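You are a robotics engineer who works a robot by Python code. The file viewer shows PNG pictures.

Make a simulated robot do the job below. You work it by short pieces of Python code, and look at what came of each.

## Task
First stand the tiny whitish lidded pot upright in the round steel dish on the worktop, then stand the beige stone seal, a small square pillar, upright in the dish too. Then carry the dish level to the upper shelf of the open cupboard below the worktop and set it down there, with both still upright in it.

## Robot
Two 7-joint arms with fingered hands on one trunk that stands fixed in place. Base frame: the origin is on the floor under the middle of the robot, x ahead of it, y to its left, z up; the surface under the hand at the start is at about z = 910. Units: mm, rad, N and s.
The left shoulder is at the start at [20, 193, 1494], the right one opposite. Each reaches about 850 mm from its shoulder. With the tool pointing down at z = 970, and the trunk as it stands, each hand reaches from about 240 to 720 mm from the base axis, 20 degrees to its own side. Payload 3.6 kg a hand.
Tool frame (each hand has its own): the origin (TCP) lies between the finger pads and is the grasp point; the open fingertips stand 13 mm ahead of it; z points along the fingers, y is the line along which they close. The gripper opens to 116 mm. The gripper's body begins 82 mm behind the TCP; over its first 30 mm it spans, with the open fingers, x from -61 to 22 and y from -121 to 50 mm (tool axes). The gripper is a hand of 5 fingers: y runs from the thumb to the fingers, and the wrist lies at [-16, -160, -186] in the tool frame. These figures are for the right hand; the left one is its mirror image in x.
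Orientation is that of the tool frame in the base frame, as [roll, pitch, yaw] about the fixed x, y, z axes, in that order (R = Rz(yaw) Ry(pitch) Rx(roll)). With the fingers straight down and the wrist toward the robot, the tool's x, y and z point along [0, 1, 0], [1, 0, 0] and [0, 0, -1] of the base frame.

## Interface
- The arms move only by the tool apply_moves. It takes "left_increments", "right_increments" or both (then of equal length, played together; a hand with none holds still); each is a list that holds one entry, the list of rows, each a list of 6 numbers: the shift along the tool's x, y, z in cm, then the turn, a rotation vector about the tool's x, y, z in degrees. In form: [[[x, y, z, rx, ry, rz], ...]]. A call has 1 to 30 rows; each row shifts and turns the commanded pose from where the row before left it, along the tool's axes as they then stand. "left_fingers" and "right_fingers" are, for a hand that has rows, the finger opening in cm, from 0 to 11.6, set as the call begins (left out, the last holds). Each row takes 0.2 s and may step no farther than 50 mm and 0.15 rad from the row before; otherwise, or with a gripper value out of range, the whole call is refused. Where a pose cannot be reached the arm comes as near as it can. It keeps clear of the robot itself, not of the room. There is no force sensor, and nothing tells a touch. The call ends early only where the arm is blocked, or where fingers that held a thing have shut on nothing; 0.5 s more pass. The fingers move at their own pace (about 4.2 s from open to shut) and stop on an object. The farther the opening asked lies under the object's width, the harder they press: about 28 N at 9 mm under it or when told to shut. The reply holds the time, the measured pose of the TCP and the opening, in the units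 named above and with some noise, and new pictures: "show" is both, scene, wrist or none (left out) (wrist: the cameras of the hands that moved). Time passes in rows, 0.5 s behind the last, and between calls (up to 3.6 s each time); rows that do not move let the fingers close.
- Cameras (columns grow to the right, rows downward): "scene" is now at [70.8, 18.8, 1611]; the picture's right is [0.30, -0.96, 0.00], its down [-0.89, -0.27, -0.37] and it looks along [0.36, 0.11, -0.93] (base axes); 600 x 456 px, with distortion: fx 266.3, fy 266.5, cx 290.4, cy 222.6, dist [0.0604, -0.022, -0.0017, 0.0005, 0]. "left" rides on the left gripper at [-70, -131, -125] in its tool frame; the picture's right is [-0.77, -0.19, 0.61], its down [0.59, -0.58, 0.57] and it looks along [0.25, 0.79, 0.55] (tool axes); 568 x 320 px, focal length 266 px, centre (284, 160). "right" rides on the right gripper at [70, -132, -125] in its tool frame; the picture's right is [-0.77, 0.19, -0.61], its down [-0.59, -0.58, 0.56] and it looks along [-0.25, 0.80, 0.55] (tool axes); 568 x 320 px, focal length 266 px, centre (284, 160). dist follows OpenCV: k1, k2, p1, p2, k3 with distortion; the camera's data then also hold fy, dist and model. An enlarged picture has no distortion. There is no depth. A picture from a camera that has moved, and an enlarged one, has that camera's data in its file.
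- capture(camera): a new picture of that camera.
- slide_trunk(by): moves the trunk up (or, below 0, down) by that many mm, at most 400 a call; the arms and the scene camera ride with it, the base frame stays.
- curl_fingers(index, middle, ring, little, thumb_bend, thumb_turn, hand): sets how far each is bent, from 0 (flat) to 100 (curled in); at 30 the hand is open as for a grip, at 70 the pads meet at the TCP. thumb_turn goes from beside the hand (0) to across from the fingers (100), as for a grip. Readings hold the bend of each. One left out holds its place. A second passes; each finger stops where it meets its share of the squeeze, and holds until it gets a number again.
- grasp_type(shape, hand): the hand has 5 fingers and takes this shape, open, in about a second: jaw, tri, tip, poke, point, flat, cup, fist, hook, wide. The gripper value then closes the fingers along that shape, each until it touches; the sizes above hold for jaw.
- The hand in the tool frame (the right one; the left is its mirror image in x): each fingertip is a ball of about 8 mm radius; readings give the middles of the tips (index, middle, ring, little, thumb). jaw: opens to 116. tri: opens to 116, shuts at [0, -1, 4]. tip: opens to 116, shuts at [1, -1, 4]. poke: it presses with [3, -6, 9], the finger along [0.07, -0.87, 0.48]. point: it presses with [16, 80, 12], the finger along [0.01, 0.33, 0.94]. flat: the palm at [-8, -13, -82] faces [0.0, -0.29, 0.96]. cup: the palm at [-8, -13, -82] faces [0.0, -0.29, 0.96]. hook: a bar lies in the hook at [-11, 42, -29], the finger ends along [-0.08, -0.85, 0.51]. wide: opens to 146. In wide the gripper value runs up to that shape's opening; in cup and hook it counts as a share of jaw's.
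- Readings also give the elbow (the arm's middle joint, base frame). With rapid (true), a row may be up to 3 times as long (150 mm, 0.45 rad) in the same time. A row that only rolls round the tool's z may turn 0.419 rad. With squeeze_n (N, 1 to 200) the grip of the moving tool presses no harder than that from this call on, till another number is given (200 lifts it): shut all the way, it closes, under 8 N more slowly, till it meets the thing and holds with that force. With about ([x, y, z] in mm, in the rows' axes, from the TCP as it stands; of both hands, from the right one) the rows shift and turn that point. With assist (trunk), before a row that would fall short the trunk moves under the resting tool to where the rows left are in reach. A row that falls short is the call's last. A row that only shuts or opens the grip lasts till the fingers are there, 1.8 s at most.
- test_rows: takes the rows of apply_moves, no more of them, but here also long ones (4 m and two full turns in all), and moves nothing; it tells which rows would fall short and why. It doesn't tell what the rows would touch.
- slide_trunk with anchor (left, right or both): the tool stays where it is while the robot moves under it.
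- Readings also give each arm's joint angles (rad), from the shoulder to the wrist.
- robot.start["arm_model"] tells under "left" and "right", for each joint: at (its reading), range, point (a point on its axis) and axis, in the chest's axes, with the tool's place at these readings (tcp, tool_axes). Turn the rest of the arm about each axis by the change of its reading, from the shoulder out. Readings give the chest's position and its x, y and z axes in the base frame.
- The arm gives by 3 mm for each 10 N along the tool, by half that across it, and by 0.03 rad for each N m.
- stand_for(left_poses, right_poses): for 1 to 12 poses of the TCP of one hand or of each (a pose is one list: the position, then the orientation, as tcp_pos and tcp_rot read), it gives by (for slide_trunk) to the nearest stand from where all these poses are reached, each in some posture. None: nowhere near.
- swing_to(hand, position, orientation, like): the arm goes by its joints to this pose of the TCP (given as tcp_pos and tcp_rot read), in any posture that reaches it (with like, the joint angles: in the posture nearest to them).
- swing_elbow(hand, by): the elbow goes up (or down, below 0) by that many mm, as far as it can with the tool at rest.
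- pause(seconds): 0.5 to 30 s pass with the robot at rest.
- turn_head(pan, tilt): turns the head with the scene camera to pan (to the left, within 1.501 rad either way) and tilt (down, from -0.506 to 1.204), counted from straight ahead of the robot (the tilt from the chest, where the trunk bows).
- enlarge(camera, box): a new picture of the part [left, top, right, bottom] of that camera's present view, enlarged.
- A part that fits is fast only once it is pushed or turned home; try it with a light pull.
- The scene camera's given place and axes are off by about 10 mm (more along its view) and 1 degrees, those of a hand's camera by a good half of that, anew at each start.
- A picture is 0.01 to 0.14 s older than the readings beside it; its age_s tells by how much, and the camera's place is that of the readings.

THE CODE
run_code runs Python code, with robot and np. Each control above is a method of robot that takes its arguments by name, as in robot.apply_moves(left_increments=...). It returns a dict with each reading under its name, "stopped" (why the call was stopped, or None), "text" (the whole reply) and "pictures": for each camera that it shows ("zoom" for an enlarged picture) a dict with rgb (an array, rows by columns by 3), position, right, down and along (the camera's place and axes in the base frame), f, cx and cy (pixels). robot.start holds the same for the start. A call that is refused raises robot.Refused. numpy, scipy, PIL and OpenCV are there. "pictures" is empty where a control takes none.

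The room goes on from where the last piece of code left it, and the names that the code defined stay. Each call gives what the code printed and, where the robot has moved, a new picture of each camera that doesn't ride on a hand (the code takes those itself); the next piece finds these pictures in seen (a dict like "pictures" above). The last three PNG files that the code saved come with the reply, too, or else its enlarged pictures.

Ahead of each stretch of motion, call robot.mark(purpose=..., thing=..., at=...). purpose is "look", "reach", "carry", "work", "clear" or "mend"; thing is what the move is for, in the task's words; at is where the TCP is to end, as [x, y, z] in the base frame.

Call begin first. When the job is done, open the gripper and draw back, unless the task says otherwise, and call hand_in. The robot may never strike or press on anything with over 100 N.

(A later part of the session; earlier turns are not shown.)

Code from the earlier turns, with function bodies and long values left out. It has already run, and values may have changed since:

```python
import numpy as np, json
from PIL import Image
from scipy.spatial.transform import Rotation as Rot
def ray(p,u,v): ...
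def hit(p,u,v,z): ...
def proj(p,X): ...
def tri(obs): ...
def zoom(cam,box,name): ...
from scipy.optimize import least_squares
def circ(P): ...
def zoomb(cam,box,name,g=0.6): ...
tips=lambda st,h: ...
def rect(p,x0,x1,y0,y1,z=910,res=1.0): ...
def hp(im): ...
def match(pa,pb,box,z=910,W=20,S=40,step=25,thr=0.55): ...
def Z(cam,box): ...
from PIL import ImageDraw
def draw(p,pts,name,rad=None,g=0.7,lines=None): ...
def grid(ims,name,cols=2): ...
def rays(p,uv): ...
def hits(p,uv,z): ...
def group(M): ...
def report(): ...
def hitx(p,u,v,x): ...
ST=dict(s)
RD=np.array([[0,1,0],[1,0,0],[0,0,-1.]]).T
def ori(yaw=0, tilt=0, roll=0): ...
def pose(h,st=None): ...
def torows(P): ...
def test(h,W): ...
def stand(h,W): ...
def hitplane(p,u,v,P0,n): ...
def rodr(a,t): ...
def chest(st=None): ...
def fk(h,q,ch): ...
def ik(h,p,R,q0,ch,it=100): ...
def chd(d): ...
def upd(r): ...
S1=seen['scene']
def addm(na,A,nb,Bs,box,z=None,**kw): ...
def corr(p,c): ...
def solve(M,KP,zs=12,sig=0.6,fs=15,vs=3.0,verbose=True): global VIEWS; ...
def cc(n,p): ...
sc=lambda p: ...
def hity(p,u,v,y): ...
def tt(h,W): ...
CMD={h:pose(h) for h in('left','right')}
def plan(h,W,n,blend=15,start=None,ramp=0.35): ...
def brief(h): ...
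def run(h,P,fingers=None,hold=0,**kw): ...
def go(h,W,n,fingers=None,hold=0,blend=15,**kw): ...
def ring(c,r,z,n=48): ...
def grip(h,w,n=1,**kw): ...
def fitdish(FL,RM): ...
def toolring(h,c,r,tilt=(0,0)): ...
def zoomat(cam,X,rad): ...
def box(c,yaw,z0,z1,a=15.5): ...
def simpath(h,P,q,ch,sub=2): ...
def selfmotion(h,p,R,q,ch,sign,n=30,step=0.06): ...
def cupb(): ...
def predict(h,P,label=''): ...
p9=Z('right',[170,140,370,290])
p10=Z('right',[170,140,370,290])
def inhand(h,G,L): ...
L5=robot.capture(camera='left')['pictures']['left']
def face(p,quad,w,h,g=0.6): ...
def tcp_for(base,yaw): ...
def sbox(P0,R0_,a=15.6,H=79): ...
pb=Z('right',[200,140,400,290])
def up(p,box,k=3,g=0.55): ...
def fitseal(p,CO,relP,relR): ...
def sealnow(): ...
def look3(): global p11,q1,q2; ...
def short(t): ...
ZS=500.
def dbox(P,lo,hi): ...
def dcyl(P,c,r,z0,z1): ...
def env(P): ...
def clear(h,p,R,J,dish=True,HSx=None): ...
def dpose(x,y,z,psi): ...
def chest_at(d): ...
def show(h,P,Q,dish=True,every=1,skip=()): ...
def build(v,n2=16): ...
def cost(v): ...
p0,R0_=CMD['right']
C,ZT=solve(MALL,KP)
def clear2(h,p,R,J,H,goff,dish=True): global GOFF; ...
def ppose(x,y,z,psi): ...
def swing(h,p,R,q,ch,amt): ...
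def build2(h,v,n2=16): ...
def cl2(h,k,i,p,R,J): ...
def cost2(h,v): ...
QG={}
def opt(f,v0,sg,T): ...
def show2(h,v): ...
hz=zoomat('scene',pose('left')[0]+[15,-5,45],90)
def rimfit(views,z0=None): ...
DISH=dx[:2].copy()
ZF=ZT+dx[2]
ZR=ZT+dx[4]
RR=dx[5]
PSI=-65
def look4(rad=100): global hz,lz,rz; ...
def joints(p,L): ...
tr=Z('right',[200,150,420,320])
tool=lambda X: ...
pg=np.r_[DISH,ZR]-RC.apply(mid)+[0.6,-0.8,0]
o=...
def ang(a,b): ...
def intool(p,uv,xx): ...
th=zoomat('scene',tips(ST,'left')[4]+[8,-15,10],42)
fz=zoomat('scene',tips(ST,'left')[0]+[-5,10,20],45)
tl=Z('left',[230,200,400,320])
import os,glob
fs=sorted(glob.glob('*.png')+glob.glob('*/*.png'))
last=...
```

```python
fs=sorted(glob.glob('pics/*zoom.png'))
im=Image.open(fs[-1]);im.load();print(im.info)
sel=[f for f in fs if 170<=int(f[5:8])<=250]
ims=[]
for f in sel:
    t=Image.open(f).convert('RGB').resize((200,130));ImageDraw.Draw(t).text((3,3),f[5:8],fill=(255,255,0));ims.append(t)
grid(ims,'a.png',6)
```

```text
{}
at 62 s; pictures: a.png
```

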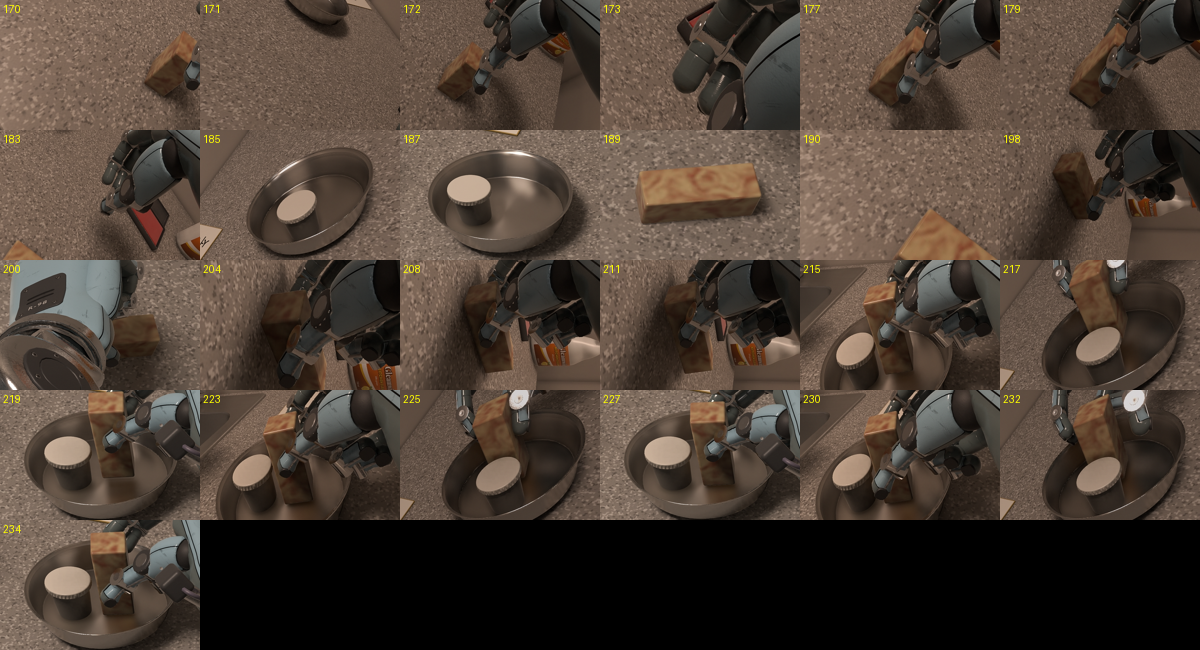

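```python
def remake(base,cam,X,rad,file):
    q=corr(base,C[cam]);u,v=proj(q,X)[0];H,W=base['rgb'].shape[:2]
    h=rad*q['f']/((np.array(X)-q['position'])@q['along']);w=h*W/H
    b=[int(max(0,u-w)),int(max(0,v-h)),int(min(W,u+w)),int(min(H,v+h))]
    z=Z(cam,b);z=dict(z)
    for k in('position','right','down','along'):z[k]=base[k]
    z['rgb']=np.array(Image.open(file).convert('RGB'));return cc(cam,z)
Rp=Rot.from_euler('ZXY',[24,54,-14],degrees=True)*Rot.from_matrix(RD);Rp=R0_
D0=[583.7,269.6]
la=remake(L5,'left',D0+[960],65,'pics/225_zoom.png');sa=remake(S1,'scene',D0+[955],75,'pics/227_zoom.png')
lb=remake(L5,'left',D0+[960],65,'pics/232_zoom.png');sb=remake(S1,'scene',D0+[955],75,'pics/234_zoom.png')
pp=np.array([586.4,251.1,980.6])
TA=pp+Rp.apply([[10.4,24.8,4.6],[0,-19.3,3.4]]);TB=pp+Rp.apply([[10,37,4],[0,-38.3,5]])
ax=lambda T:[np.array([T[1]+Rp.apply([11.5,0,0]),T[1]+Rp.apply([11.5,0,-21])]),ring(D0,74.2,953)]
grid([draw(la,TA,None,8,0.6,ax(TA)),draw(lb,TB,None,8,0.6,ax(TB))],'a.png',1)
for nm,l_,s_,a,b in [('IP firm',la,sa,(338,22),(360,160)),('IP free',lb,sb,(381,22),(350,198))]:
    X,e=tri([(l_,*a),(s_,*b)]);print(nm,np.round(Rp.inv().apply(X-pp),1),np.round(e,1))
for nm,l_,a,xx in [('tip firm',la,(341,84),0),('tip free',lb,(398,84),0),('DIP firm',la,(177,58),20),('DIP free',lb,(160,55),20),('itip',la,(204,98),10)]:
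    print(nm,np.round(Rp.inv().apply(hitplane(l_,*a,pp+Rp.apply([xx,0,0]),Rp.apply([1,0,0]))-pp),1))
```

```text
IP firm [ 11.4 -16.8 -17.7] [0.1 0.1]
IP free [ 11.5 -30.5 -15.5] [0.8 0.8]
tip firm [ -0.  -18.4   1. ]
tip free [  0.  -37.5   3.4]
DIP firm [ 20.   39.7 -10.7]
DIP free [ 20.   47.7 -13.1]
itip [10.  30.   3.5]
at 62 s; pictures: a.png
```

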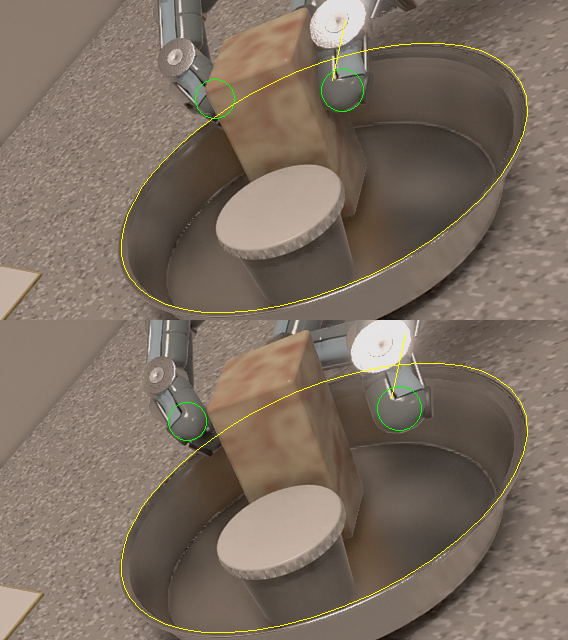

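```python
TT=-14.
GP_=np.array([0,-59.1,39.0])
HP=np.array([[16,-120,-149,44],[16,-70,-115,38],[16,-20,-98,33],[42,-10,-92,24],[-8,10,-91,18],[-73,-139,-131,26],[-35,-128,-140,18],
  [-12,40,-42,14],[10,42,-42,14],[30,40,-44,14],[48,34,-54,13],[-10,28,-9,12],[10,30,-9,12],[29,28,-13,12],[45,11,-17,10],[0,-21,-52,19],[0,-35,-85,22]],float)
def build3(v):
    h='left';xc,yc,pc,d=v[:4];st=ppose(582,274,930,-65)
    P1=plan(h,[ppose(xc,yc,930,pc)],6,start=st,ramp=.05);Q1=simpath(h,P1,QG[h],chest())
    P2=[P1[-1]];Q2=[];q=Q1[-1][0]
    for k in range(1,4):
        pp=ppose(xc,yc,930+d*k/3,pc);q,e,J=ik(h,*pp,q,chest_at(d*k/3));P2.append(pp);Q2.append((q,e,J))
    W=[ppose(*v[4:8]),ppose(*v[8:12])]
    P3=plan(h,W,8,start=P2[-1],blend=20,ramp=0.05);Q3=simpath(h,P3,q,chest_at(d))
    P4=[P3[-1]];Q4=[];q=Q3[-1][0];d2=v[14]
    for k in range(1,3):
        pp=ppose(v[8],v[9],v[10]+d2*k/2,v[11]);q,e,J=ik(h,*pp,q,chest_at(d+d2*k/2));P4.append(pp);Q4.append((q,e,J))
    P5=plan(h,[ppose(v[15],v[16],ZS+25,v[17]),ppose(448,v[12],ZS+18,v[13])],6,start=P4[-1],ramp=.05)+[ppose(448,v[12],ZS-5,v[13]),ppose(448,v[12],ZS+40,v[13])];Q5=simpath(h,P5,q,chest_at(d+d2))
    return [(P1,Q1),(P2,Q2),(P3,Q3),(P4,Q4),(P5,Q5)]
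def cost3(v):
    c=0;X=[]
    for k,(P,Q) in enumerate(build3(v)):
        for i,((p,R),(q,e,J)) in enumerate(zip(P[1:],Q)):
            a=np.array(list(cl2('left',k,i,p,R,J).values()));c+=(np.maximum(40-a,0)**2).sum()+e**2*10+1e4*max(0.45-q[3],0)**2+1e5*max(q[3]-2.43,0)**2+1e5*max(-1.0-q[0],0)**2
            X.append(np.r_[p,R.as_euler('xyz')[2]*150])
    return c+np.linalg.norm(np.diff(X,axis=0),axis=1).sum()+max(v[3],0)**2+max(v[14],0)**2
def show3(v):
    for k,(P,Q) in enumerate(build3(v)):
        for i,((p,R),(q,e,J)) in enumerate(zip(P[1:],Q)):
            b=sorted([(x,n) for n,x in cl2('left',k,i,p,R,J).items()])[:3]
            print(k,np.round(p+R.apply(GP_)),'el',np.round(J[3]),np.round(q,2),round(e),[(n,round(x)) for x,n in b])
P=plan('left',[ppose(540,330,1000,-65),ppose(582,274,990,-65),ppose(582,274,913,-65),ppose(582,274,930,-65)],12);Q=simpath('left',P,np.array(ST['left_joint angles']),chest());QG['left']=Q[-1][0];print(np.round(Q[-1][0],2),np.round(Q[-1][2][3]),max(x[1] for x in Q))
V3=opt(cost3,[180,205,-110,-60, 185,170,760,-80, 230,120,650,-40, 100,-20,-120,300,110,-30],[6,8,12,25,8,15,20,12,12,20,20,12,25,12,20,20,20,12],70);show3(V3)
```

```text
[ 0.89  0.64 -0.42  0.87  1.35 -1.31 -1.09] [ 289.  328. 1182.] 0.01832965690185425
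14176.031955487677 [ 184.  205. -152.  -63.  160.  152.  703.  -71.  213.  192.  635.  -37.  110.  -57. -174.  394.  110.  -56.] [ 4.4  8.1  8.4 15.9  7.4 23.6 16.1  7.4  6.6 12.9 20.5  7.2 18.9  9.2 18.4 17.1 17.7  6.4]
0 [524. 273. 930.] el [ 245.  366. 1158.] [ 0.71  0.74 -0.4   1.22  1.42 -1.42 -1.13] 0 [('dish-lpan', 57), ('dish-rail', 57), ('dish-top', 67)]
0 [456. 267. 930.] el [ 201.  397. 1145.] [ 0.54  0.83 -0.39  1.53  1.51 -1.52 -1.21] 0 [('dish-lpan', 57), ('dish-rail', 57), ('dish-top', 67)]
0 [389. 257. 930.] el [ 160.  420. 1141.] [ 0.4   0.9  -0.39  1.8   1.57 -1.59 -1.3 ] 0 [('dish-lpan', 57), ('dish-rail', 57), ('dish-door', 63)]
0 [319. 242. 930.] el [ 123.  437. 1142.] [ 0.27  0.97 -0.4   2.05  1.6  -1.64 -1.39] 0 [('dish-lpan', 57), ('dish-rail', 57), ('dish-door', 62)]
0 [247. 224. 930.] el [  92.  448. 1145.] [ 0.16  1.02 -0.45  2.3   1.57 -1.68 -1.46] 0 [('dish-rail', 62), ('dish-door', 66), ('dish-top', 67)]
0 [184. 205. 930.] el [  40.  412. 1092.] [-0.04  0.82 -0.37  2.48  1.42 -1.98 -1.54] 3 [('hand-body', 71), ('dish-door', 77), ('dish-top', 83)]
1 [184. 205. 909.] el [  40.  412. 1071.] [-0.04  0.82 -0.37  2.48  1.42 -1.98 -1.54] 4 [('dish-top', 28), ('dish-door', 61), ('hand-body', 71)]
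1 [184. 205. 888.] el [  41.  412. 1050.] [-0.04  0.82 -0.37  2.48  1.42 -1.98 -1.54] 5 [('dish-top', 25), ('dish-door', 50), ('hand-body', 67)]
1 [184. 205. 867.] el [  41.  412. 1029.] [-0.03  0.82 -0.36  2.48  1.42 -1.98 -1.54] 6 [('dish-top', 20), ('dish-door', 45), ('hand-body', 54)]
2 [184. 204. 841.] el [  13.  404. 1022.] [-0.13  0.78 -0.34  2.45  1.3  -1.87 -1.48] 0 [('dish-top', 20), ('dish-door', 41), ('hand-body', 41)]
2 [182. 200. 809.] el [ -19.  386. 1011.] [-0.23  0.7  -0.32  2.38  1.17 -1.73 -1.4 ] 0 [('dish-top', 32), ('hand-body', 36), ('dish-door', 43)]
2 [176. 191. 777.] el [ -51.  361. 1001.] [-0.32  0.61 -0.3   2.32  1.03 -1.58 -1.3 ] 0 [('hand-body', 39), ('dish-door', 52), ('hand-top', 59)]
2 [169. 177. 744.] el [-82. 328. 993.] [-0.41  0.5  -0.3   2.25  0.87 -1.43 -1.21] 0 [('hand-top', 47), ('hand-body', 51), ('elbow-door', 53)]
2 [163. 160. 712.] el [-108.  286.  987.] [-0.49  0.36 -0.3   2.17  0.71 -1.26 -1.1 ] 0 [('dish-body', 45), ('hand-top', 48), ('wrist-top', 59)]
2 [175. 166. 683.] el [-113.  258.  980.] [-0.5   0.26 -0.23  2.06  0.65 -1.13 -1.02] 0 [('dish-body', 32), ('hand-top', 48), ('wrist-top', 52)]
2 [195. 182. 656.] el [-103.  237.  971.] [-0.47  0.18 -0.14  1.94  0.61 -1.03 -0.95] 0 [('wrist-door', 38), ('hand-top', 40), ('wrist-top', 41)]
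2 [213. 192. 635.] el [-89. 218. 963.] [-0.43  0.11 -0.07  1.84  0.55 -0.94 -0.87] 0 [('wrist-door', 27), ('wrist-top', 31), ('hand-top', 34)]
3 [213. 192. 548.] el [-88. 218. 877.] [-0.43  0.11 -0.07  1.85  0.56 -0.94 -0.88] 0 [('wrist-door', 26), ('dish-body', 32), ('fore-door', 38)]
3 [213. 192. 461.] el [-87. 218. 792.] [-0.43  0.11 -0.06  1.86  0.56 -0.93 -0.88] 0 [('dish-body', 8), ('wrist-door', 26), ('hand-shelf', 26)]
4 [246. 177. 473.] el [-58. 218. 781.] [-0.34  0.1  -0.09  1.85  0.52 -1.01 -0.85] 0 [('dish-body', 26), ('wrist-hinge', 31), ('elbow-body', 36)]
4 [285. 160. 487.] el [-20. 218. 771.] [-0.22  0.1  -0.11  1.83  0.5  -1.1  -0.83] 0 [('wrist-hinge', 26), ('elbow-body', 31), ('upper-body', 37)]
4 [325. 142. 501.] el [ 21. 217. 765.] [-0.09  0.09 -0.13  1.77  0.49 -1.17 -0.81] 0 [('elbow-body', 33), ('wrist-rail', 37), ('wrist-hinge', 40)]
4 [365. 124. 515.] el [ 65. 214. 764.] [ 0.05  0.08 -0.14  1.7   0.5  -1.22 -0.81] 0 [('wrist-rail', 17), ('fore-rail', 29), ('elbow-body', 41)]
4 [408. 111. 523.] el [113. 210. 770.] [ 0.2   0.08 -0.14  1.56  0.53 -1.24 -0.83] 0 [('wrist-rail', 9), ('fore-rail', 21), ('elbow-door', 42)]
4 [448. 110. 518.] el [154. 208. 781.] [ 0.33  0.09 -0.12  1.38  0.56 -1.2  -0.88] 0 [('wrist-rail', 14), ('fore-rail', 19), ('elbow-door', 40)]
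4 [448. 110. 495.] el [156. 205. 781.] [ 0.33  0.08 -0.11  1.29  0.58 -1.13 -0.92] 0 [('fore-rail', 34), ('wrist-rail', 37), ('elbow-door', 42)]
4 [448. 110. 540.] el [153. 210. 781.] [ 0.32  0.09 -0.11  1.46  0.56 -1.27 -0.84] 0 [('wrist-rail', -8), ('fore-rail', 4), ('wrist-top', 29)]
at 62 s; pictures: none, as the robot has not moved
```

```python
ZRAIL=848.
_env0=env
def env(P):
    d=_env0(P);d['rail']=dbox(P,[342,-300,ZRAIL],[885,320,873]);return d
def build3(v):
    h='left';st=ppose(582,274,930,-65)
    P1=plan(h,[ppose(v[0],v[1],930,v[2])],5,start=st,ramp=.05);Q1=simpath(h,P1,QG[h],chest())
    W=[ppose(*v[3:7]),ppose(*v[7:11]),ppose(*v[11:15])]
    P3=plan(h,W,11,start=P1[-1],blend=15,ramp=0.05);Q3=simpath(h,P3,Q1[-1][0],chest())
    P4=[P3[-1]];Q4=[];q=swing(h,*P3[-1],Q3[-1][0],chest(),v[21]/100);d2=v[15]
    for k in range(0,4):
        pp=ppose(v[11],v[12],v[13]+d2*k/3,v[14]);q,e,J=ik(h,*pp,q,chest_at(d2*k/3));P4.append(pp);Q4.append((q,e,J))
    P5=plan(h,[ppose(v[16],v[17],ZS+20,v[18]),ppose(445,v[19],ZS+15,v[20])],6,start=P4[-1],ramp=.05)+[ppose(445,v[19],ZS-5,v[20]),ppose(445,v[19],ZS+31,v[20])];Q5=simpath(h,P5,q,chest_at(d2))
    return [(P1,Q1),([P1[-1]],[]),(P3,Q3),(P4,Q4),(P5,Q5)]
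def cost3(v):
    c=0;X=[]
    for k,(P,Q) in enumerate(build3(v)):
        for i,((p,R),(q,e,J)) in enumerate(zip(P[1:],Q)):
            a=np.array(list(cl2('left',k,i,p,R,J).values()));c+=(np.maximum(38-a,0)**2).sum()+e**2*10+1e4*max(0.45-q[3],0)**2+3e5*max(q[3]-2.42,0)**2+1e5*max(-1.0-q[0],0)**2+1e5*max(-1.88-q[5],0)**2
            X.append(np.r_[p,R.as_euler('xyz')[2]*150])
    return c+np.linalg.norm(np.diff(X,axis=0),axis=1).sum()
V3=opt(cost3,[185,310,-85, 178,215,880,-90, 170,160,790,-70, 175,150,700,-50, -175, 290,120,-35, 110,-30,0],[5,10,8, 5,8,8,8, 6,12,15,10, 8,12,12,10, 12, 15,15,8, 20,8,0],80);show3(V3)
```

```text
3138.760258678075 [ 169.  320.  -95.  176.  214.  882. -101.  107.  189.  776.  -64.  131.  213.  773.   -2. -205.  327.  147.  -28.  143.  -16.    0.] [ 3.5  8.1  2.8  1.8  2.4  2.3  4.1  4.8  5.5 10.8  2.3  1.2  1.   2.6  1.7  3.   8.2  4.   0.8  8.9  2.1  0. ]
0 [505. 284. 930.] el [ 223.  384. 1151.] [ 0.63  0.79 -0.37  1.34  1.4  -1.37 -0.98] 0 [('dish-lpan', 57), ('dish-rail', 57), ('dish-top', 67)]
0 [418. 294. 930.] el [ 150.  428. 1144.] [ 0.37  0.93 -0.29  1.7   1.47 -1.38 -0.96] 0 [('dish-lpan', 57), ('dish-rail', 57), ('dish-door', 66)]
0 [332. 304. 930.] el [  75.  458. 1156.] [ 0.09  1.05 -0.18  1.99  1.54 -1.35 -1.01] 0 [('dish-lpan', 57), ('dish-rail', 57), ('dish-door', 62)]
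0 [245. 313. 930.] el [  -2.  476. 1185.] [-0.25  1.14 -0.02  2.21  1.6  -1.3  -1.13] 0 [('dish-lpan', 59), ('dish-door', 62), ('dish-rail', 64)]
0 [169. 320. 930.] el [ -72.  475. 1221.] [-0.6   1.17  0.15  2.36  1.61 -1.25 -1.3 ] 0 [('dish-door', 62), ('dish-top', 96), ('dish-lpan', 108)]
2 [172. 287. 915.] el [ -54.  473. 1201.] [-0.49  1.15 -0.02  2.4   1.5  -1.23 -1.21] 0 [('dish-top', 41), ('dish-door', 47), ('hand-top', 73)]
2 [174. 243. 895.] el [ -28.  462. 1166.] [-0.33  1.08 -0.26  2.43  1.33 -1.24 -1.09] 0 [('dish-door', 29), ('dish-top', 37), ('hand-top', 66)]
2 [166. 212. 867.] el [ -33.  441. 1134.] [-0.31  0.97 -0.39  2.41  1.15 -1.21 -0.99] 0 [('dish-top', 38), ('dish-door', 40), ('hand-top', 66)]
2 [146. 206. 836.] el [ -71.  422. 1125.] [-0.43  0.89 -0.4   2.37  0.99 -1.1  -0.92] 0 [('dish-door', 40), ('hand-body', 55), ('dish-top', 58)]
2 [126. 198. 806.] el [-108.  395. 1116.] [-0.54  0.78 -0.41  2.31  0.83 -0.99 -0.85] 0 [('dish-door', 49), ('hand-body', 53), ('dish-body', 54)]
2 [109. 191. 778.] el [-142.  363. 1110.] [-0.64  0.67 -0.4   2.25  0.7  -0.89 -0.78] 0 [('dish-body', 38), ('hand-body', 57), ('dish-door', 58)]
2 [108. 198. 775.] el [-166.  336. 1110.] [-0.71  0.57 -0.31  2.24  0.63 -0.84 -0.66] 0 [('dish-body', 43), ('dish-door', 51), ('hand-top', 55)]
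2 [110. 204. 775.] el [-184.  303. 1106.] [-0.76  0.46 -0.24  2.24  0.54 -0.83 -0.55] 0 [('dish-door', 45), ('hand-top', 45), ('dish-body', 50)]
2 [115. 208. 774.] el [-195.  264. 1099.] [-0.8   0.33 -0.16  2.24  0.44 -0.83 -0.43] 0 [('hand-top', 38), ('dish-door', 40), ('dish-body', 56)]
2 [123. 211. 774.] el [-196.  220. 1090.] [-0.81  0.18 -0.1   2.24  0.33 -0.84 -0.32] 0 [('hand-top', 34), ('dish-door', 37), ('hand-door', 58)]
2 [131. 213. 773.] el [-190.  186. 1083.] [-0.81  0.06 -0.05  2.24  0.24 -0.86 -0.25] 0 [('hand-top', 32), ('dish-door', 35), ('hand-door', 43)]
3 [131. 213. 773.] el [-190.  186. 1083.] [-0.81  0.06 -0.05  2.24  0.24 -0.86 -0.25] 0 [('hand-top', 32), ('dish-door', 35), ('hand-door', 43)]
3 [131. 213. 705.] el [-189.  187. 1018.] [-0.81  0.06 -0.05  2.24  0.25 -0.85 -0.25] 0 [('dish-door', 35), ('hand-hinge', 36), ('hand-body', 37)]
3 [131. 213. 636.] el [-188.  187.  953.] [-0.81  0.06 -0.05  2.25  0.25 -0.83 -0.25] 0 [('dish-body', 28), ('dish-door', 35), ('wrist-door', 36)]
3 [131. 213. 568.] el [-187.  187.  889.] [-0.81  0.06 -0.05  2.25  0.25 -0.82 -0.25] 0 [('dish-body', 27), ('dish-door', 35), ('wrist-door', 35)]
4 [175. 198. 557.] el [-149.  198.  856.] [-0.65  0.08 -0.09  2.18  0.23 -0.9  -0.28] 0 [('dish-body', 37), ('wrist-door', 42), ('fore-body', 45)]
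4 [228. 180. 544.] el [-97. 211. 827.] [-0.46  0.09 -0.12  2.06  0.23 -0.96 -0.31] 0 [('dish-body', 32), ('elbow-body', 39), ('upper-body', 42)]
4 [281. 162. 531.] el [-39. 221. 807.] [-0.27  0.11 -0.15  1.91  0.26 -0.99 -0.35] 0 [('elbow-body', 36), ('wrist-hinge', 39), ('upper-body', 41)]
4 [339. 147. 520.] el [ 23. 223. 797.] [-0.08  0.11 -0.17  1.72  0.3  -0.99 -0.38] 0 [('wrist-rail', 32), ('elbow-door', 36), ('elbow-body', 39)]
4 [396. 145. 517.] el [ 76. 208. 796.] [ 0.08  0.07 -0.1   1.55  0.23 -0.97 -0.3 ] 0 [('wrist-rail', 28), ('fore-rail', 37), ('elbow-body', 41)]
4 [445. 143. 515.] el [123. 197. 804.] [ 0.23  0.04 -0.04  1.37  0.17 -0.93 -0.23] 0 [('wrist-rail', 30), ('fore-rail', 32), ('fore-top', 45)]
4 [445. 143. 495.] el [127. 197. 805.] [ 0.24  0.04 -0.04  1.28  0.18 -0.86 -0.25] 0 [('fore-rail', 44), ('wrist-rail', 50), ('fore-top', 53)]
4 [445. 143. 531.] el [121. 198. 803.] [ 0.22  0.04 -0.04  1.43  0.17 -0.99 -0.22] 0 [('wrist-rail', 14), ('fore-rail', 19), ('fore-top', 37)]
at 62 s; pictures: none, as the robot has not moved
```

```python
robot.mark(purpose='mend',thing='round steel dish',at=[609,213,937])
r=upd(robot.curl_fingers(index=12,middle=12,ring=13,thumb_bend=29,hand='left'));brief('left')
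T_=tips(ST,'left');print(np.round(np.c_[np.linalg.norm(T_[:,:2]-DISH,axis=1)-RR,T_[:,2]-ZR],1).tolist())
if ST['left_fingertips'][4][1]<-70:
    r=go('left',[(pg+[4,-8,62],ori(PSI,-8))],7)
look4(80)
```

```text
left t 63.7 pos [570.9 283.3 948.3] err [-1.8  3.7  0.5] [-0.23 -0.04  0.15] w 152.6 bend [12.0, 12.0, 13.0, 11.0, 36.0, 97.0] 
 tips [[-11.8, 98.4, -15.4], [11.5, 107.5, -9.1], [31.9, 98.7, -15.5], [52.5, 79.4, -34.6], [-0.2, -67.7, 4.6]] 
 q [0.686, 0.764, -0.241, 0.946, 1.536, -1.344, -1.288] elbow [238.0, 380.9, 1160.3] chest [7.6, -0.0, 1313.0] stopped None
[[9.1, 2.3], [16.3, -4.6], [12.1, 2.4], [5.7, 22.8], [11.4, -5.2]]
tips r,h [[9.1, 2.3], [16.3, -4.6], [12.1, 2.4], [5.7, 22.8], [11.4, -5.2]]
at 64 s; pictures: scene, a.png, b.png, c.png
```

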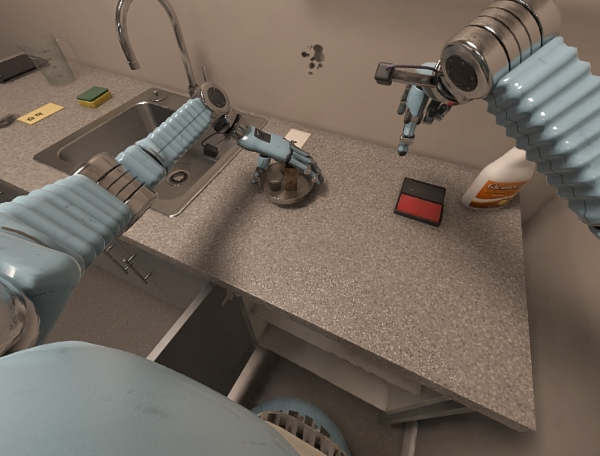

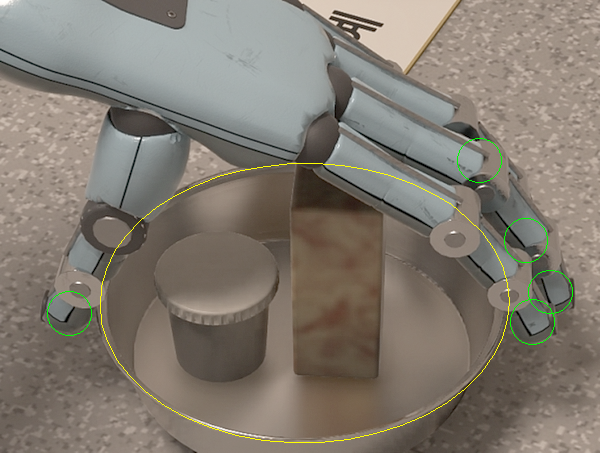

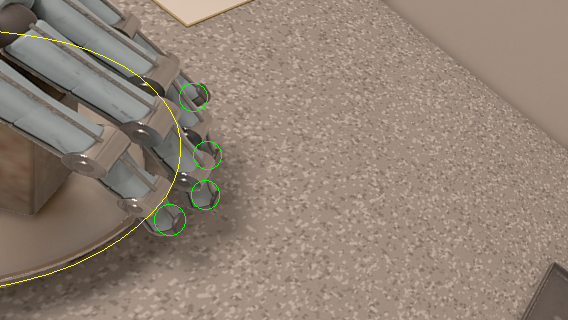

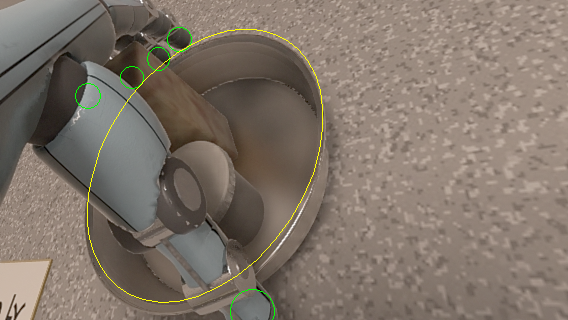

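```python
robot.mark(purpose='reach',thing='round steel dish',at=[573,280,948])
r=upd(robot.curl_fingers(index=22,middle=22,ring=23,hand='left'));brief('left')
r=upd(robot.pause(seconds=1.0));brief('left')
look4(80)
th=zoomat('scene',tips(ST,'left')[4]+[5,-10,12],36);fz=zoomat('scene',tips(ST,'left')[0]+[-3,6,15],36)
grid([draw(sc(th),[],None,g=0.6),draw(sc(fz),[],None,g=0.6)],'b.png')
```

```text
left t 65.0 pos [572.6 278.2 950.8] err [-0.1 -1.4  3. ] [-0.68 -0.44 -0.19] w 142.3 bend [22.0, 20.0, 22.0, 11.0, 37.0, 98.0] 
 tips [[-9.8, 81.8, -2.0], [9.7, 89.9, 0.7], [27.9, 82.2, -4.1], [52.5, 79.4, -34.6], [1.0, -74.4, 0.4]] 
 q [0.689, 0.763, -0.237, 0.946, 1.543, -1.344, -1.292] elbow [239.1, 377.7, 1160.7] chest [9.3, -0.5, 1312.8] stopped None
left t 66.0 pos [573.2 280.  951.7] err [0.5 0.4 3.9] [-0.13 -0.12 -0.08] w 142.2 bend [21.0, 22.0, 22.0, 11.0, 37.0, 97.0] 
 tips [[-11.4, 84.1, -4.1], [9.4, 83.8, 0.7], [27.4, 81.3, -3.5], [52.5, 79.4, -34.6], [-1.8, -73.5, 1.8]] 
 q [0.691, 0.764, -0.243, 0.948, 1.536, -1.344, -1.286] elbow [239.9, 379.0, 1162.3] chest [9.7, -0.5, 1312.8] stopped None
tips r,h [[-2.0, -4.6], [-4.2, -9.3], [-2.7, -4.9], [9.3, 26.3], [13.1, 1.5]]
at 66 s; pictures: scene, a.png, c.png, b.png
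```

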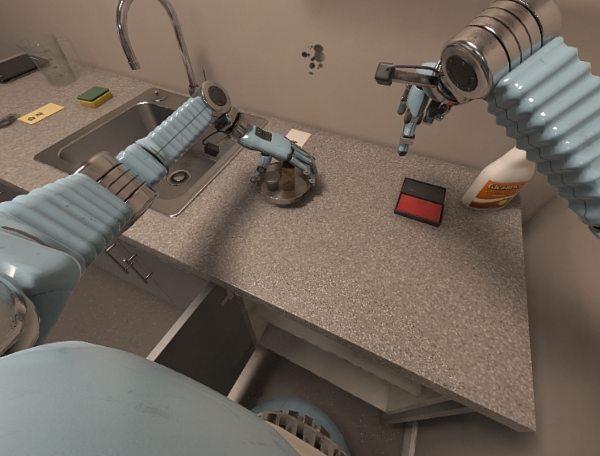

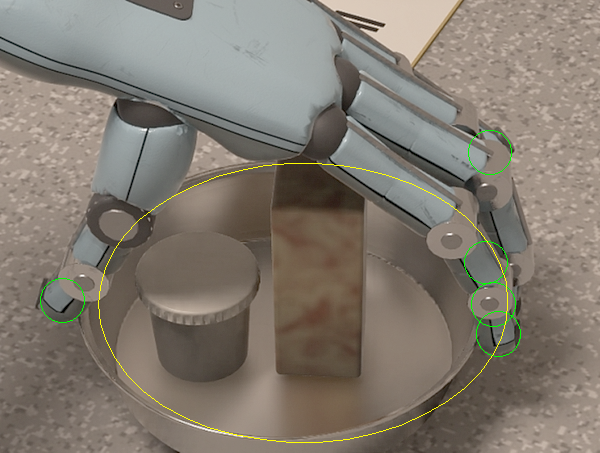

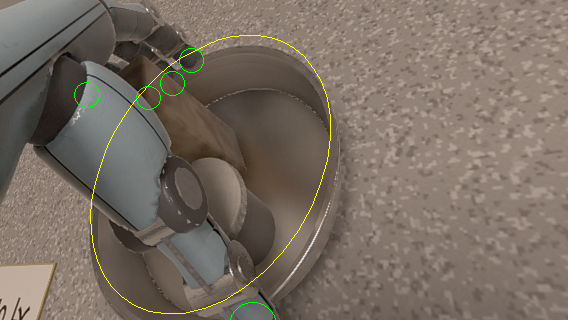

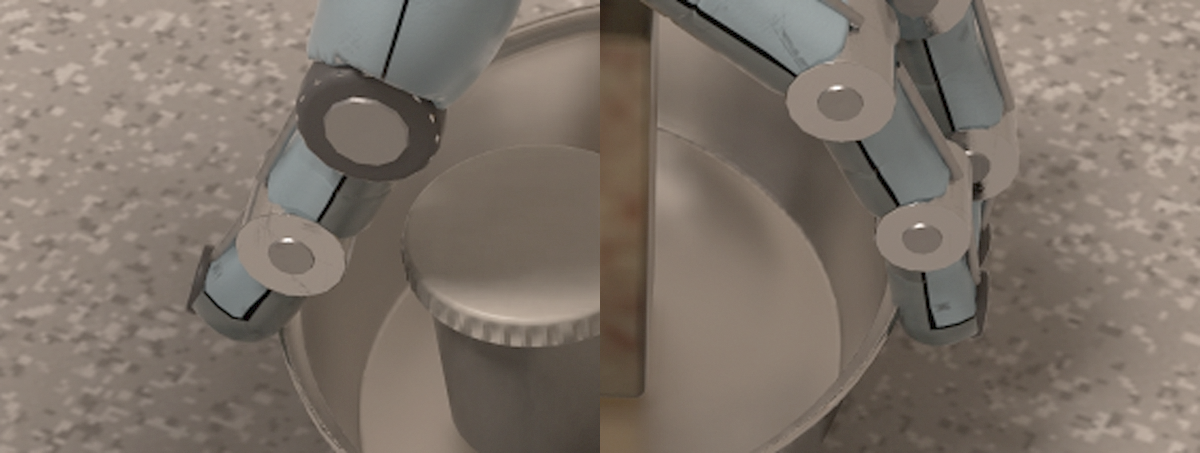

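```python
robot.mark(purpose='mend',thing='round steel dish',at=[608,216,937])
r=upd(robot.curl_fingers(index=13,middle=14,ring=14,hand='left'));brief('left')
ft=np.array(ST['left_fingertips'])
if ft[:3,1].min()>90:
    r=go('left',[(pg+[2,-4,42],ori(PSI,-6))],6)
look4(80)
```

```text
left t 67.3 pos [571.  284.7 948.9] err [-1.7  5.1  1.1] [ 0.05  0.03 -0.13] w 154.4 bend [13.0, 15.0, 14.0, 11.0, 37.0, 97.0] 
 tips [[-12.6, 96.8, -14.0], [11.6, 100.7, -4.8], [30.6, 97.1, -13.2], [52.5, 79.4, -34.6], [-0.8, -71.0, 2.5]] 
 q [0.689, 0.764, -0.243, 0.941, 1.534, -1.346, -1.292] elbow [237.5, 379.8, 1160.6] chest [9.0, 1.0, 1313.9] stopped None
["left joints allow a turn about the tool's z of: [0.175, -2.967]"]
left t 69.7 pos [573.3 277.2 989.1] err [-1.4  1.6 -0.7] [-0.01 -0.13 -0.08] w 153.8 bend [13.0, 14.0, 14.0, 11.0, 36.0, 98.0] 
 tips [[-11.3, 97.4, -13.8], [11.4, 103.1, -6.3], [30.6, 97.1, -13.2], [52.5, 79.4, -34.6], [0.4, -71.5, 3.2]] 
 q [0.717, 0.805, -0.244, 1.047, 1.518, -1.391, -1.166] elbow [241.1, 383.9, 1172.9] chest [9.3, 0.6, 1313.9] stopped None
tips r,h [[14.6, 38.7], [18.1, 30.7], [16.2, 38.3], [11.4, 61.4], [8.4, 39.3]]
at 70 s; pictures: scene, a.png, b.png, c.png
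```

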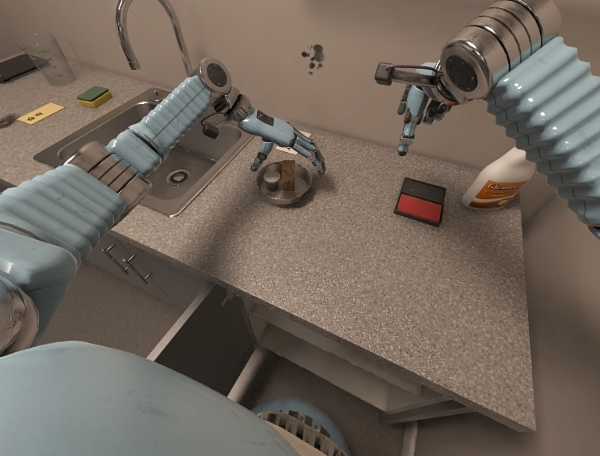

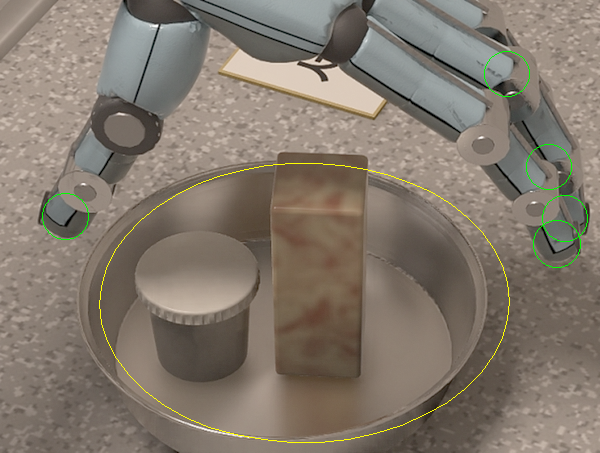

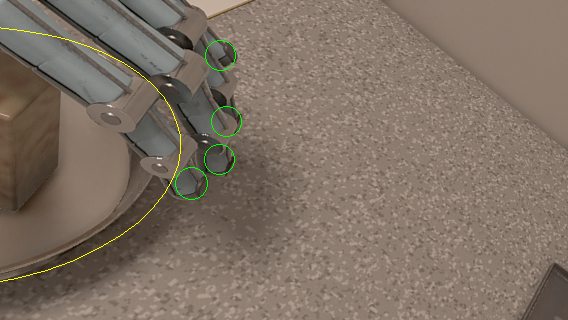

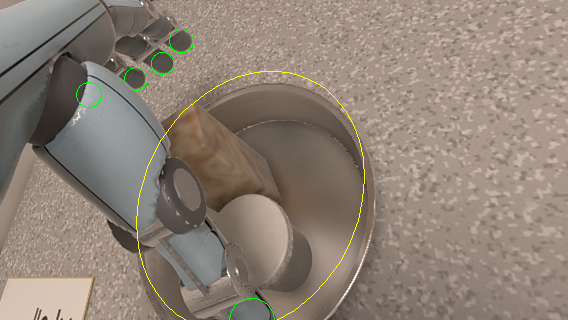

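```python
rp=[(78,295),(487,300),(285,440),(150,196),(420,197),(140,400),(430,396),(240,164)]
c_,r_,e_=circ([hit(sc(hz),*t,ZR) for t in rp]);print(c_,r_,e_)
c2_,r2_,e2_=circ([hit(corr(lz,C['left']),*t,ZR) for t in [(277,83),(374,195),(340,108),(200,112),(345,275)]]);print(c2_,r2_,e2_)
SE=np.array([hit(sc(hz),*t,ZF+79)[:2] for t in [(277,153),(368,156),(366,214),(270,211)]]);print(np.round(SE,1),SE.mean(0))
print('pot',circ([hit(sc(hz),*t,ZF+39) for t in [(198,231),(135,272),(259,272),(196,314),(155,242),(240,242)]])[:2])
DISH=c_.copy();SEALC=SE.mean(0)
PSI=-66
fw=np.array([np.cos(np.radians(PSI)),np.sin(np.radians(PSI))]);print('seal corners (fwd,left)',np.round(np.c_[(SE-DISH)@fw,(SE-DISH)@[-fw[1],fw[0]]],1).tolist())
pgf,RC=ppose(*DISH,ZT,PSI);print(pgf)
r=upd(robot.grasp_type(shape='jaw',hand='left'));brief('left')
hov=pgf-RC.apply([0,0,40])
W=[(np.r_[CMD['left'][0][:2]+fw*12,1026],ori(PSI,-8)),(np.r_[hov[:2],1026],RC)]
P=plan('left',W,15,blend=10);Q=predict('left',P)
r=run('left',P,fingers=1.4,squeeze_n=200)
look4(80)
```

```text
[580.5 277.2] 74.2 [ 0.2  0.1  0.2 -0.1 -0.4 -0.5  0.2  0.4]
[576.6 276.1] 70.4 [-0.7  0.9  0.   0.4 -0.7]
[[593.2 284.7]
 [605.4 255.4]
 [577.2 243.1]
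 [564.6 273.1]] [585.10111417 264.0352594 ]
pot (array([565.9, 304.2]), np.float64(22.2))
seal corners (fwd,left) [[-1.6, 14.7], [30.1, 13.9], [29.8, -16.9], [-2.7, -16.2]]
[607.66164173 216.19395383 937.38945911]
left t 70.6 pos [573.4 277.2 989.2] err [-1.3  1.6 -0.6] [-0.01 -0.13 -0.08] w 106.5 bend [30.0, 29.0, 29.0, 25.0, 37.0, 98.0] 
 tips [[-8.8, 66.2, 4.9], [9.7, 68.1, 5.0], [26.5, 68.0, -1.1], [46.4, 71.1, -23.5], [0.0, -68.1, 3.5]] 
 q [0.717, 0.805, -0.244, 1.047, 1.518, -1.391, -1.166] elbow [241.1, 383.9, 1172.9] chest [9.3, 0.7, 1313.9] stopped None
 elbow min [ 243.  340. 1174.] max [ 296.  385. 1206.] end [ 296.  340. 1206.] [ 0.95  0.7  -0.4   0.99  1.37 -1.43 -0.97] err 0.0
["left joints allow a turn about the tool's z of: [0.175, -1.92]"]
left t 75.9 pos [ 610.4  208.9 1026.1] err [-1.2  1.5  0.1] [-0.36 -0.29  0.06] w 11.3 bend [71.0, 59.0, 62.0, 71.0, 66.0, 100.0] 
 tips [[-8.8, 5.3, 5.5], [10.1, 23.3, 6.2], [27.4, 20.1, -0.7], [42.1, 7.7, -17.7], [0.1, -19.4, 5.2]] 
 q [0.944, 0.714, -0.412, 1.005, 1.389, -1.419, -0.97] elbow [296.0, 343.1, 1207.7] chest [8.8, -0.3, 1314.6] stopped None
tips r,h [[4.7, 65.5], [22.0, 60.6], [23.8, 68.1], [21.4, 87.6], [-19.8, 71.6]]
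at 76 s; pictures: scene, a.png, b.png, c.png
```

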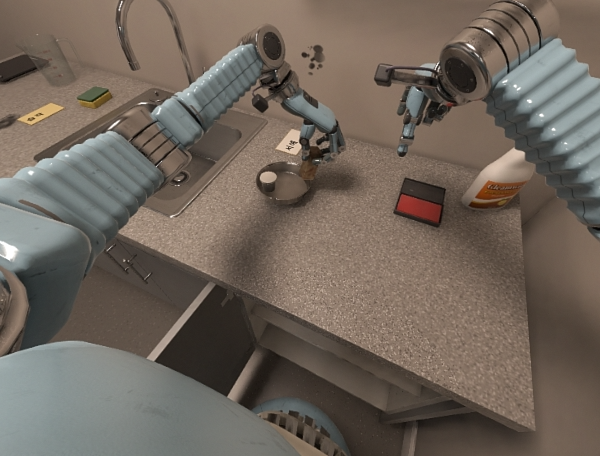

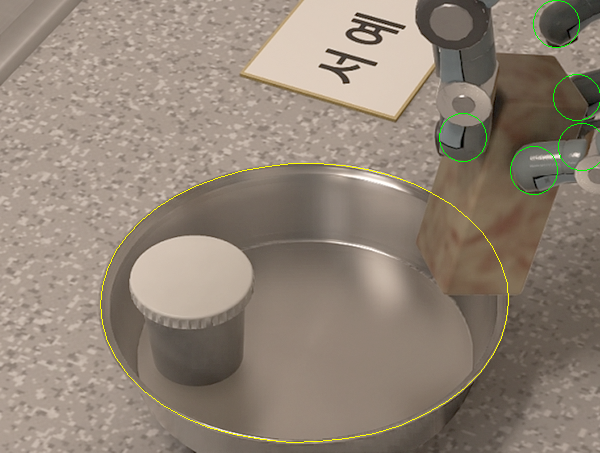

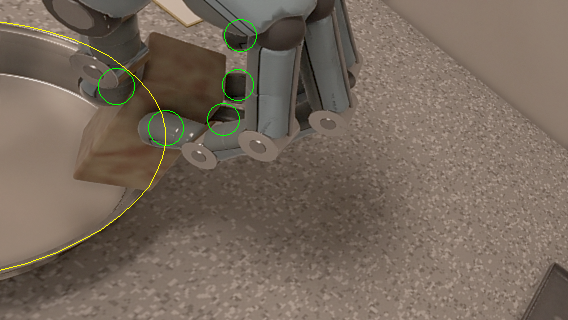

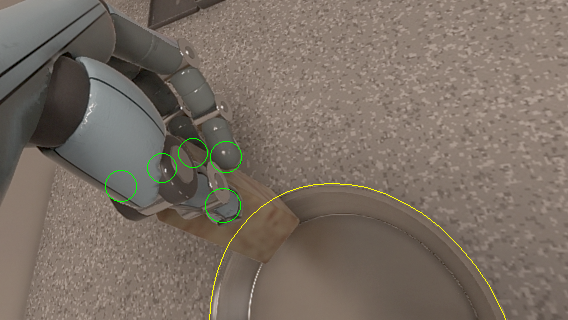

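```python
pl,Rl=pose('left')
ctr=pl+Rl.apply([0,0,12])
u1=zoomat('scene',ctr,52);u2=Z('right',[0,105,140,184]);u3=Z('left',[215,180,375,290])
draw(sc(u1),tips(ST,'left'),'a.png',8,g=0.55);draw(corr(u2,C['right']),tips(ST,'left'),'b.png',8,g=0.55);draw(corr(u3,C['left']),tips(ST,'left'),'c.png',8,g=0.55)
```

```text
at 76 s; pictures: a.png, b.png, c.png
```

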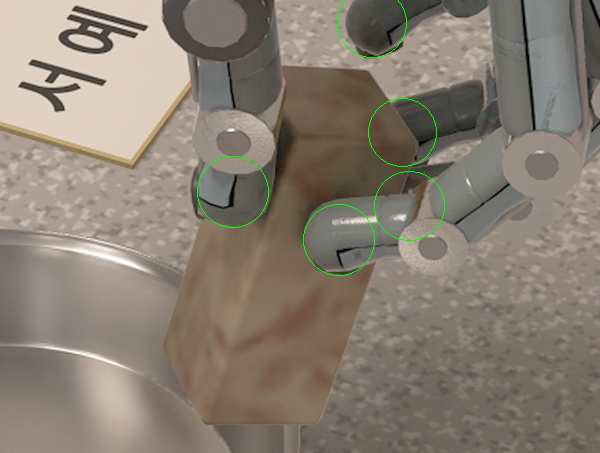

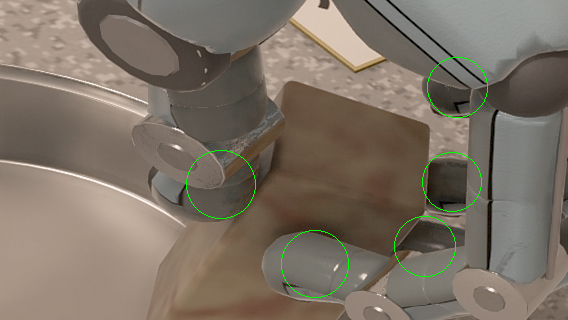

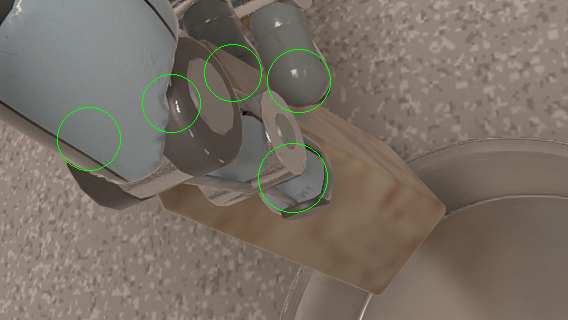

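```python
a_=15.6
OB=[(sc(u1),[((205,423),(-a_,-a_,0)),((318,423),(a_,-a_,0)),((163,348),(-a_,a_,0)),((419,143),(a_,-a_,79)),((368,69),(a_,a_,79))]),
    (corr(u2,C['right']),[((286,80),(-a_,a_,79)),((430,124),(a_,a_,79))]),
    (corr(rz,C['right']),[((75,180),(-a_,-a_,0)),((148,192),(a_,-a_,0))]),
    (corr(u3,C['left']),[((446,209),(-a_,-a_,0)),((379,296),(-a_,a_,0)),((160,205),(-a_,a_,79))])]
def fitbox(OB,P0,R0_):
    def f(x):
        R=Rot.from_rotvec(x[3:])*R0_;r=[]
        for p,L in OB:
            X=x[:3]+R.apply([c[1] for c in L]);r.append(((proj(p,X)-[c[0] for c in L])*((X-p['position'])@p['along'])[:,None]/p['f']).ravel())
        return np.concatenate(r)
    R_=least_squares(f,np.r_[P0,0,0,0],loss='soft_l1');print(np.round(R_.fun,1));return R_.x[:3],Rot.from_rotvec(R_.x[3:])*R0_
PSe,RSe=fitbox(OB,pl+[0,0,-60],Rot.from_euler('z',PSI,degrees=True))
print('base',np.round(PSe,1),'axes',np.round(RSe.as_matrix().T,2),'lean',np.degrees(np.arccos(RSe.apply([0,0,1])[2])))
print('in tool',np.round(Rl.inv().apply(PSe-pl),1),np.round((Rl.inv()*RSe).as_matrix().T,2))
print('tips in seal',np.round(RSe.inv().apply(tips(ST,'left')-PSe),1).tolist())
SB=sbox(PSe,RSe);print('lowest',np.vstack(SB)[:,2].min())
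draw(sc(u1),[],'a.png',g=0.55,lines=SB);draw(corr(rz,C['right']),[],'b.png',g=0.55,lines=SB);draw(corr(u3,C['left']),[],'c.png',g=0.55,lines=SB)
print('pot',circ([hit(sc(hz),*t,ZF+39) for t in [(192,235),(129,277),(253,277),(190,319),(149,246),(234,246)]])[:2])
```

```text
[-1.1  1.   0.3  0.8 -0.4 -0.3 -0.6  0.3  0.1 -0.4  0.7 -1.   0.6 -0.3 -0.2 -1.   2.4 -1.   1.4 -0.2  0.2 -0.6  1.9 -0.1]
base [607.2 224.7 964.7] axes [[ 0.64 -0.73 -0.23]
 [ 0.75  0.66 -0.04]
 [ 0.18 -0.15  0.97]] lean 13.5724443393011
in tool [ 3.5 -0.9 63.4] [[ 0.29  0.96  0.01]
 [ 0.95 -0.28  0.11]
 [ 0.11 -0.02 -0.99]]
tips in seal [[2.0, -19.7, 56.2], [24.6, -6.7, 57.0], [26.4, 9.9, 65.8], [18.6, 25.6, 84.5], [-19.1, -4.2, 58.0]]
lowest 960.4797019272298
pot (array([560.6, 313. ]), np.float64(22.3))
at 76 s; pictures: a.png, b.png, c.png
```

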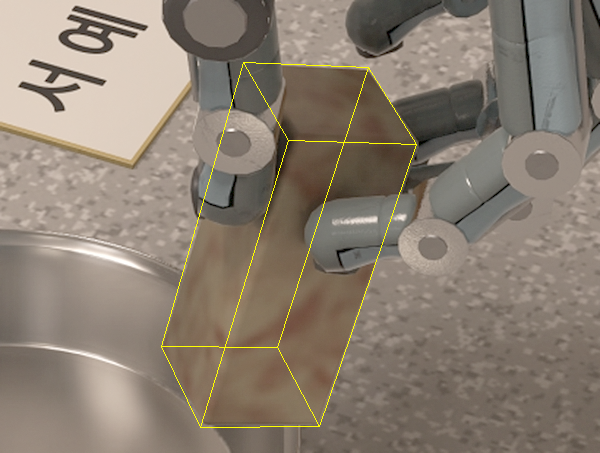

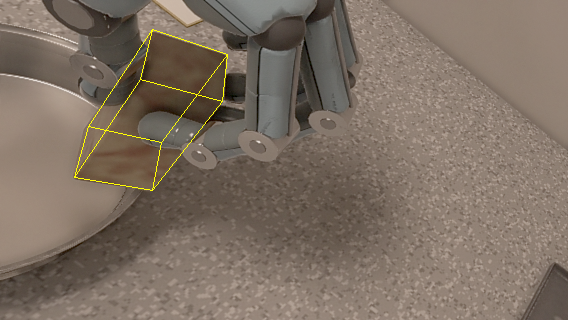

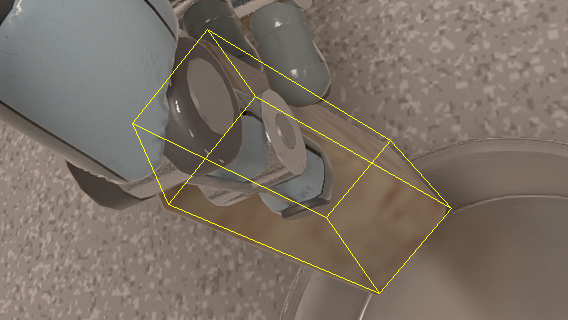

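```python
PSe2=PSe+RSe.apply([1.2,1.2,0])
relP=Rl.inv().apply(PSe2-pl);relR=Rl.inv()*RSe
PSI=-57;fw=np.array([np.cos(np.radians(PSI)),np.sin(np.radians(PSI))])
SEALT=DISH+8*fw
W=[tcp_for([*(SEALT+3*fw),962],-49),tcp_for([*SEALT,ZF+4.5],-49)]
P=plan('left',W,10,blend=8);Q=predict('left',P)
for p_,R_ in P:
    B=np.vstack(sbox(p_+R_.apply(relP),R_*relR)[:1]);print(np.round(p_),'low',round(B[:,2].min()),'rmax',round(np.linalg.norm(B[:,:2]-DISH,axis=1).max()),'to pot',round(np.linalg.norm(B[:,:2]-[560.6,313],axis=1).min()))
robot.mark(purpose='mend',thing='beige stone seal',at=[float(round(x)) for x in tcp_for([*SEALT,ZF],-49)[0]])
r=run('left',P)
def sealnow():
    p,R=pose('left');return p+R.apply(relP),R*relR
def look5():
    global u1,u2,u3
    u1=zoomat('scene',[*DISH,962],68);u2=Z('right',[0,125,200,250]);u3=Z('left',[215,170,430,300]);LL=sbox(*sealnow())
    draw(sc(u1),[],'a.png',g=0.55,lines=LL);draw(corr(u2,C['right']),[],'b.png',g=0.55,lines=LL);draw(corr(u3,C['left']),[],'c.png',g=0.55,lines=LL)
    print(np.round(sealnow()[0],1),np.round(sealnow()[1].apply([0,0,1]),3))
look5()
```

```text
elbow min [ 219.  341. 1159.] max [ 295.  397. 1208.] end [ 219.  393. 1159.] [ 0.62  0.81 -0.21  1.18  1.55 -1.29 -1.2 ] err 0.0
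[ 612.  207. 1026.] low 960 rmax 80 to pot 85
[ 611.  208. 1026.] low 960 rmax 80 to pot 84
[ 608.  212. 1026.] low 960 rmax 76 to pot 80
[ 603.  221. 1026.] low 960 rmax 68 to pot 72
[ 595.  233. 1025.] low 960 rmax 58 to pot 62
[ 588.  244. 1025.] low 961 rmax 48 to pot 52
[ 581.  255. 1024.] low 961 rmax 38 to pot 42
[ 576.  262. 1014.] low 951 rmax 31 to pot 35
[ 575.  264. 1001.] low 938 rmax 29 to pot 34
[575. 264. 994.] low 931 rmax 29 to pot 33
[575. 264. 993.] low 930 rmax 29 to pot 33
["left joints allow a turn about the tool's z of: [0.524, -3.142]"]
left t 78.4 pos [574.9 265.  992.8] err [-0.   0.7 -0.3] [-0.12  0.04  0.01] w 12.4 bend [71.0, 59.0, 62.0, 71.0, 65.0, 100.0] 
 tips [[-8.6, 5.1, 3.5], [10.1, 23.3, 6.2], [27.4, 20.1, -0.7], [42.1, 7.7, -17.7], [0.9, -20.5, 4.3]] 
 q [0.618, 0.81, -0.199, 1.185, 1.548, -1.293, -1.203] elbow [215.3, 392.6, 1158.5] chest [8.9, -0.2, 1314.6] stopped None
[584.8 271.1 930.1] [0.001 0.002 1.   ]
at 78 s; pictures: scene, a.png, b.png, c.png
```

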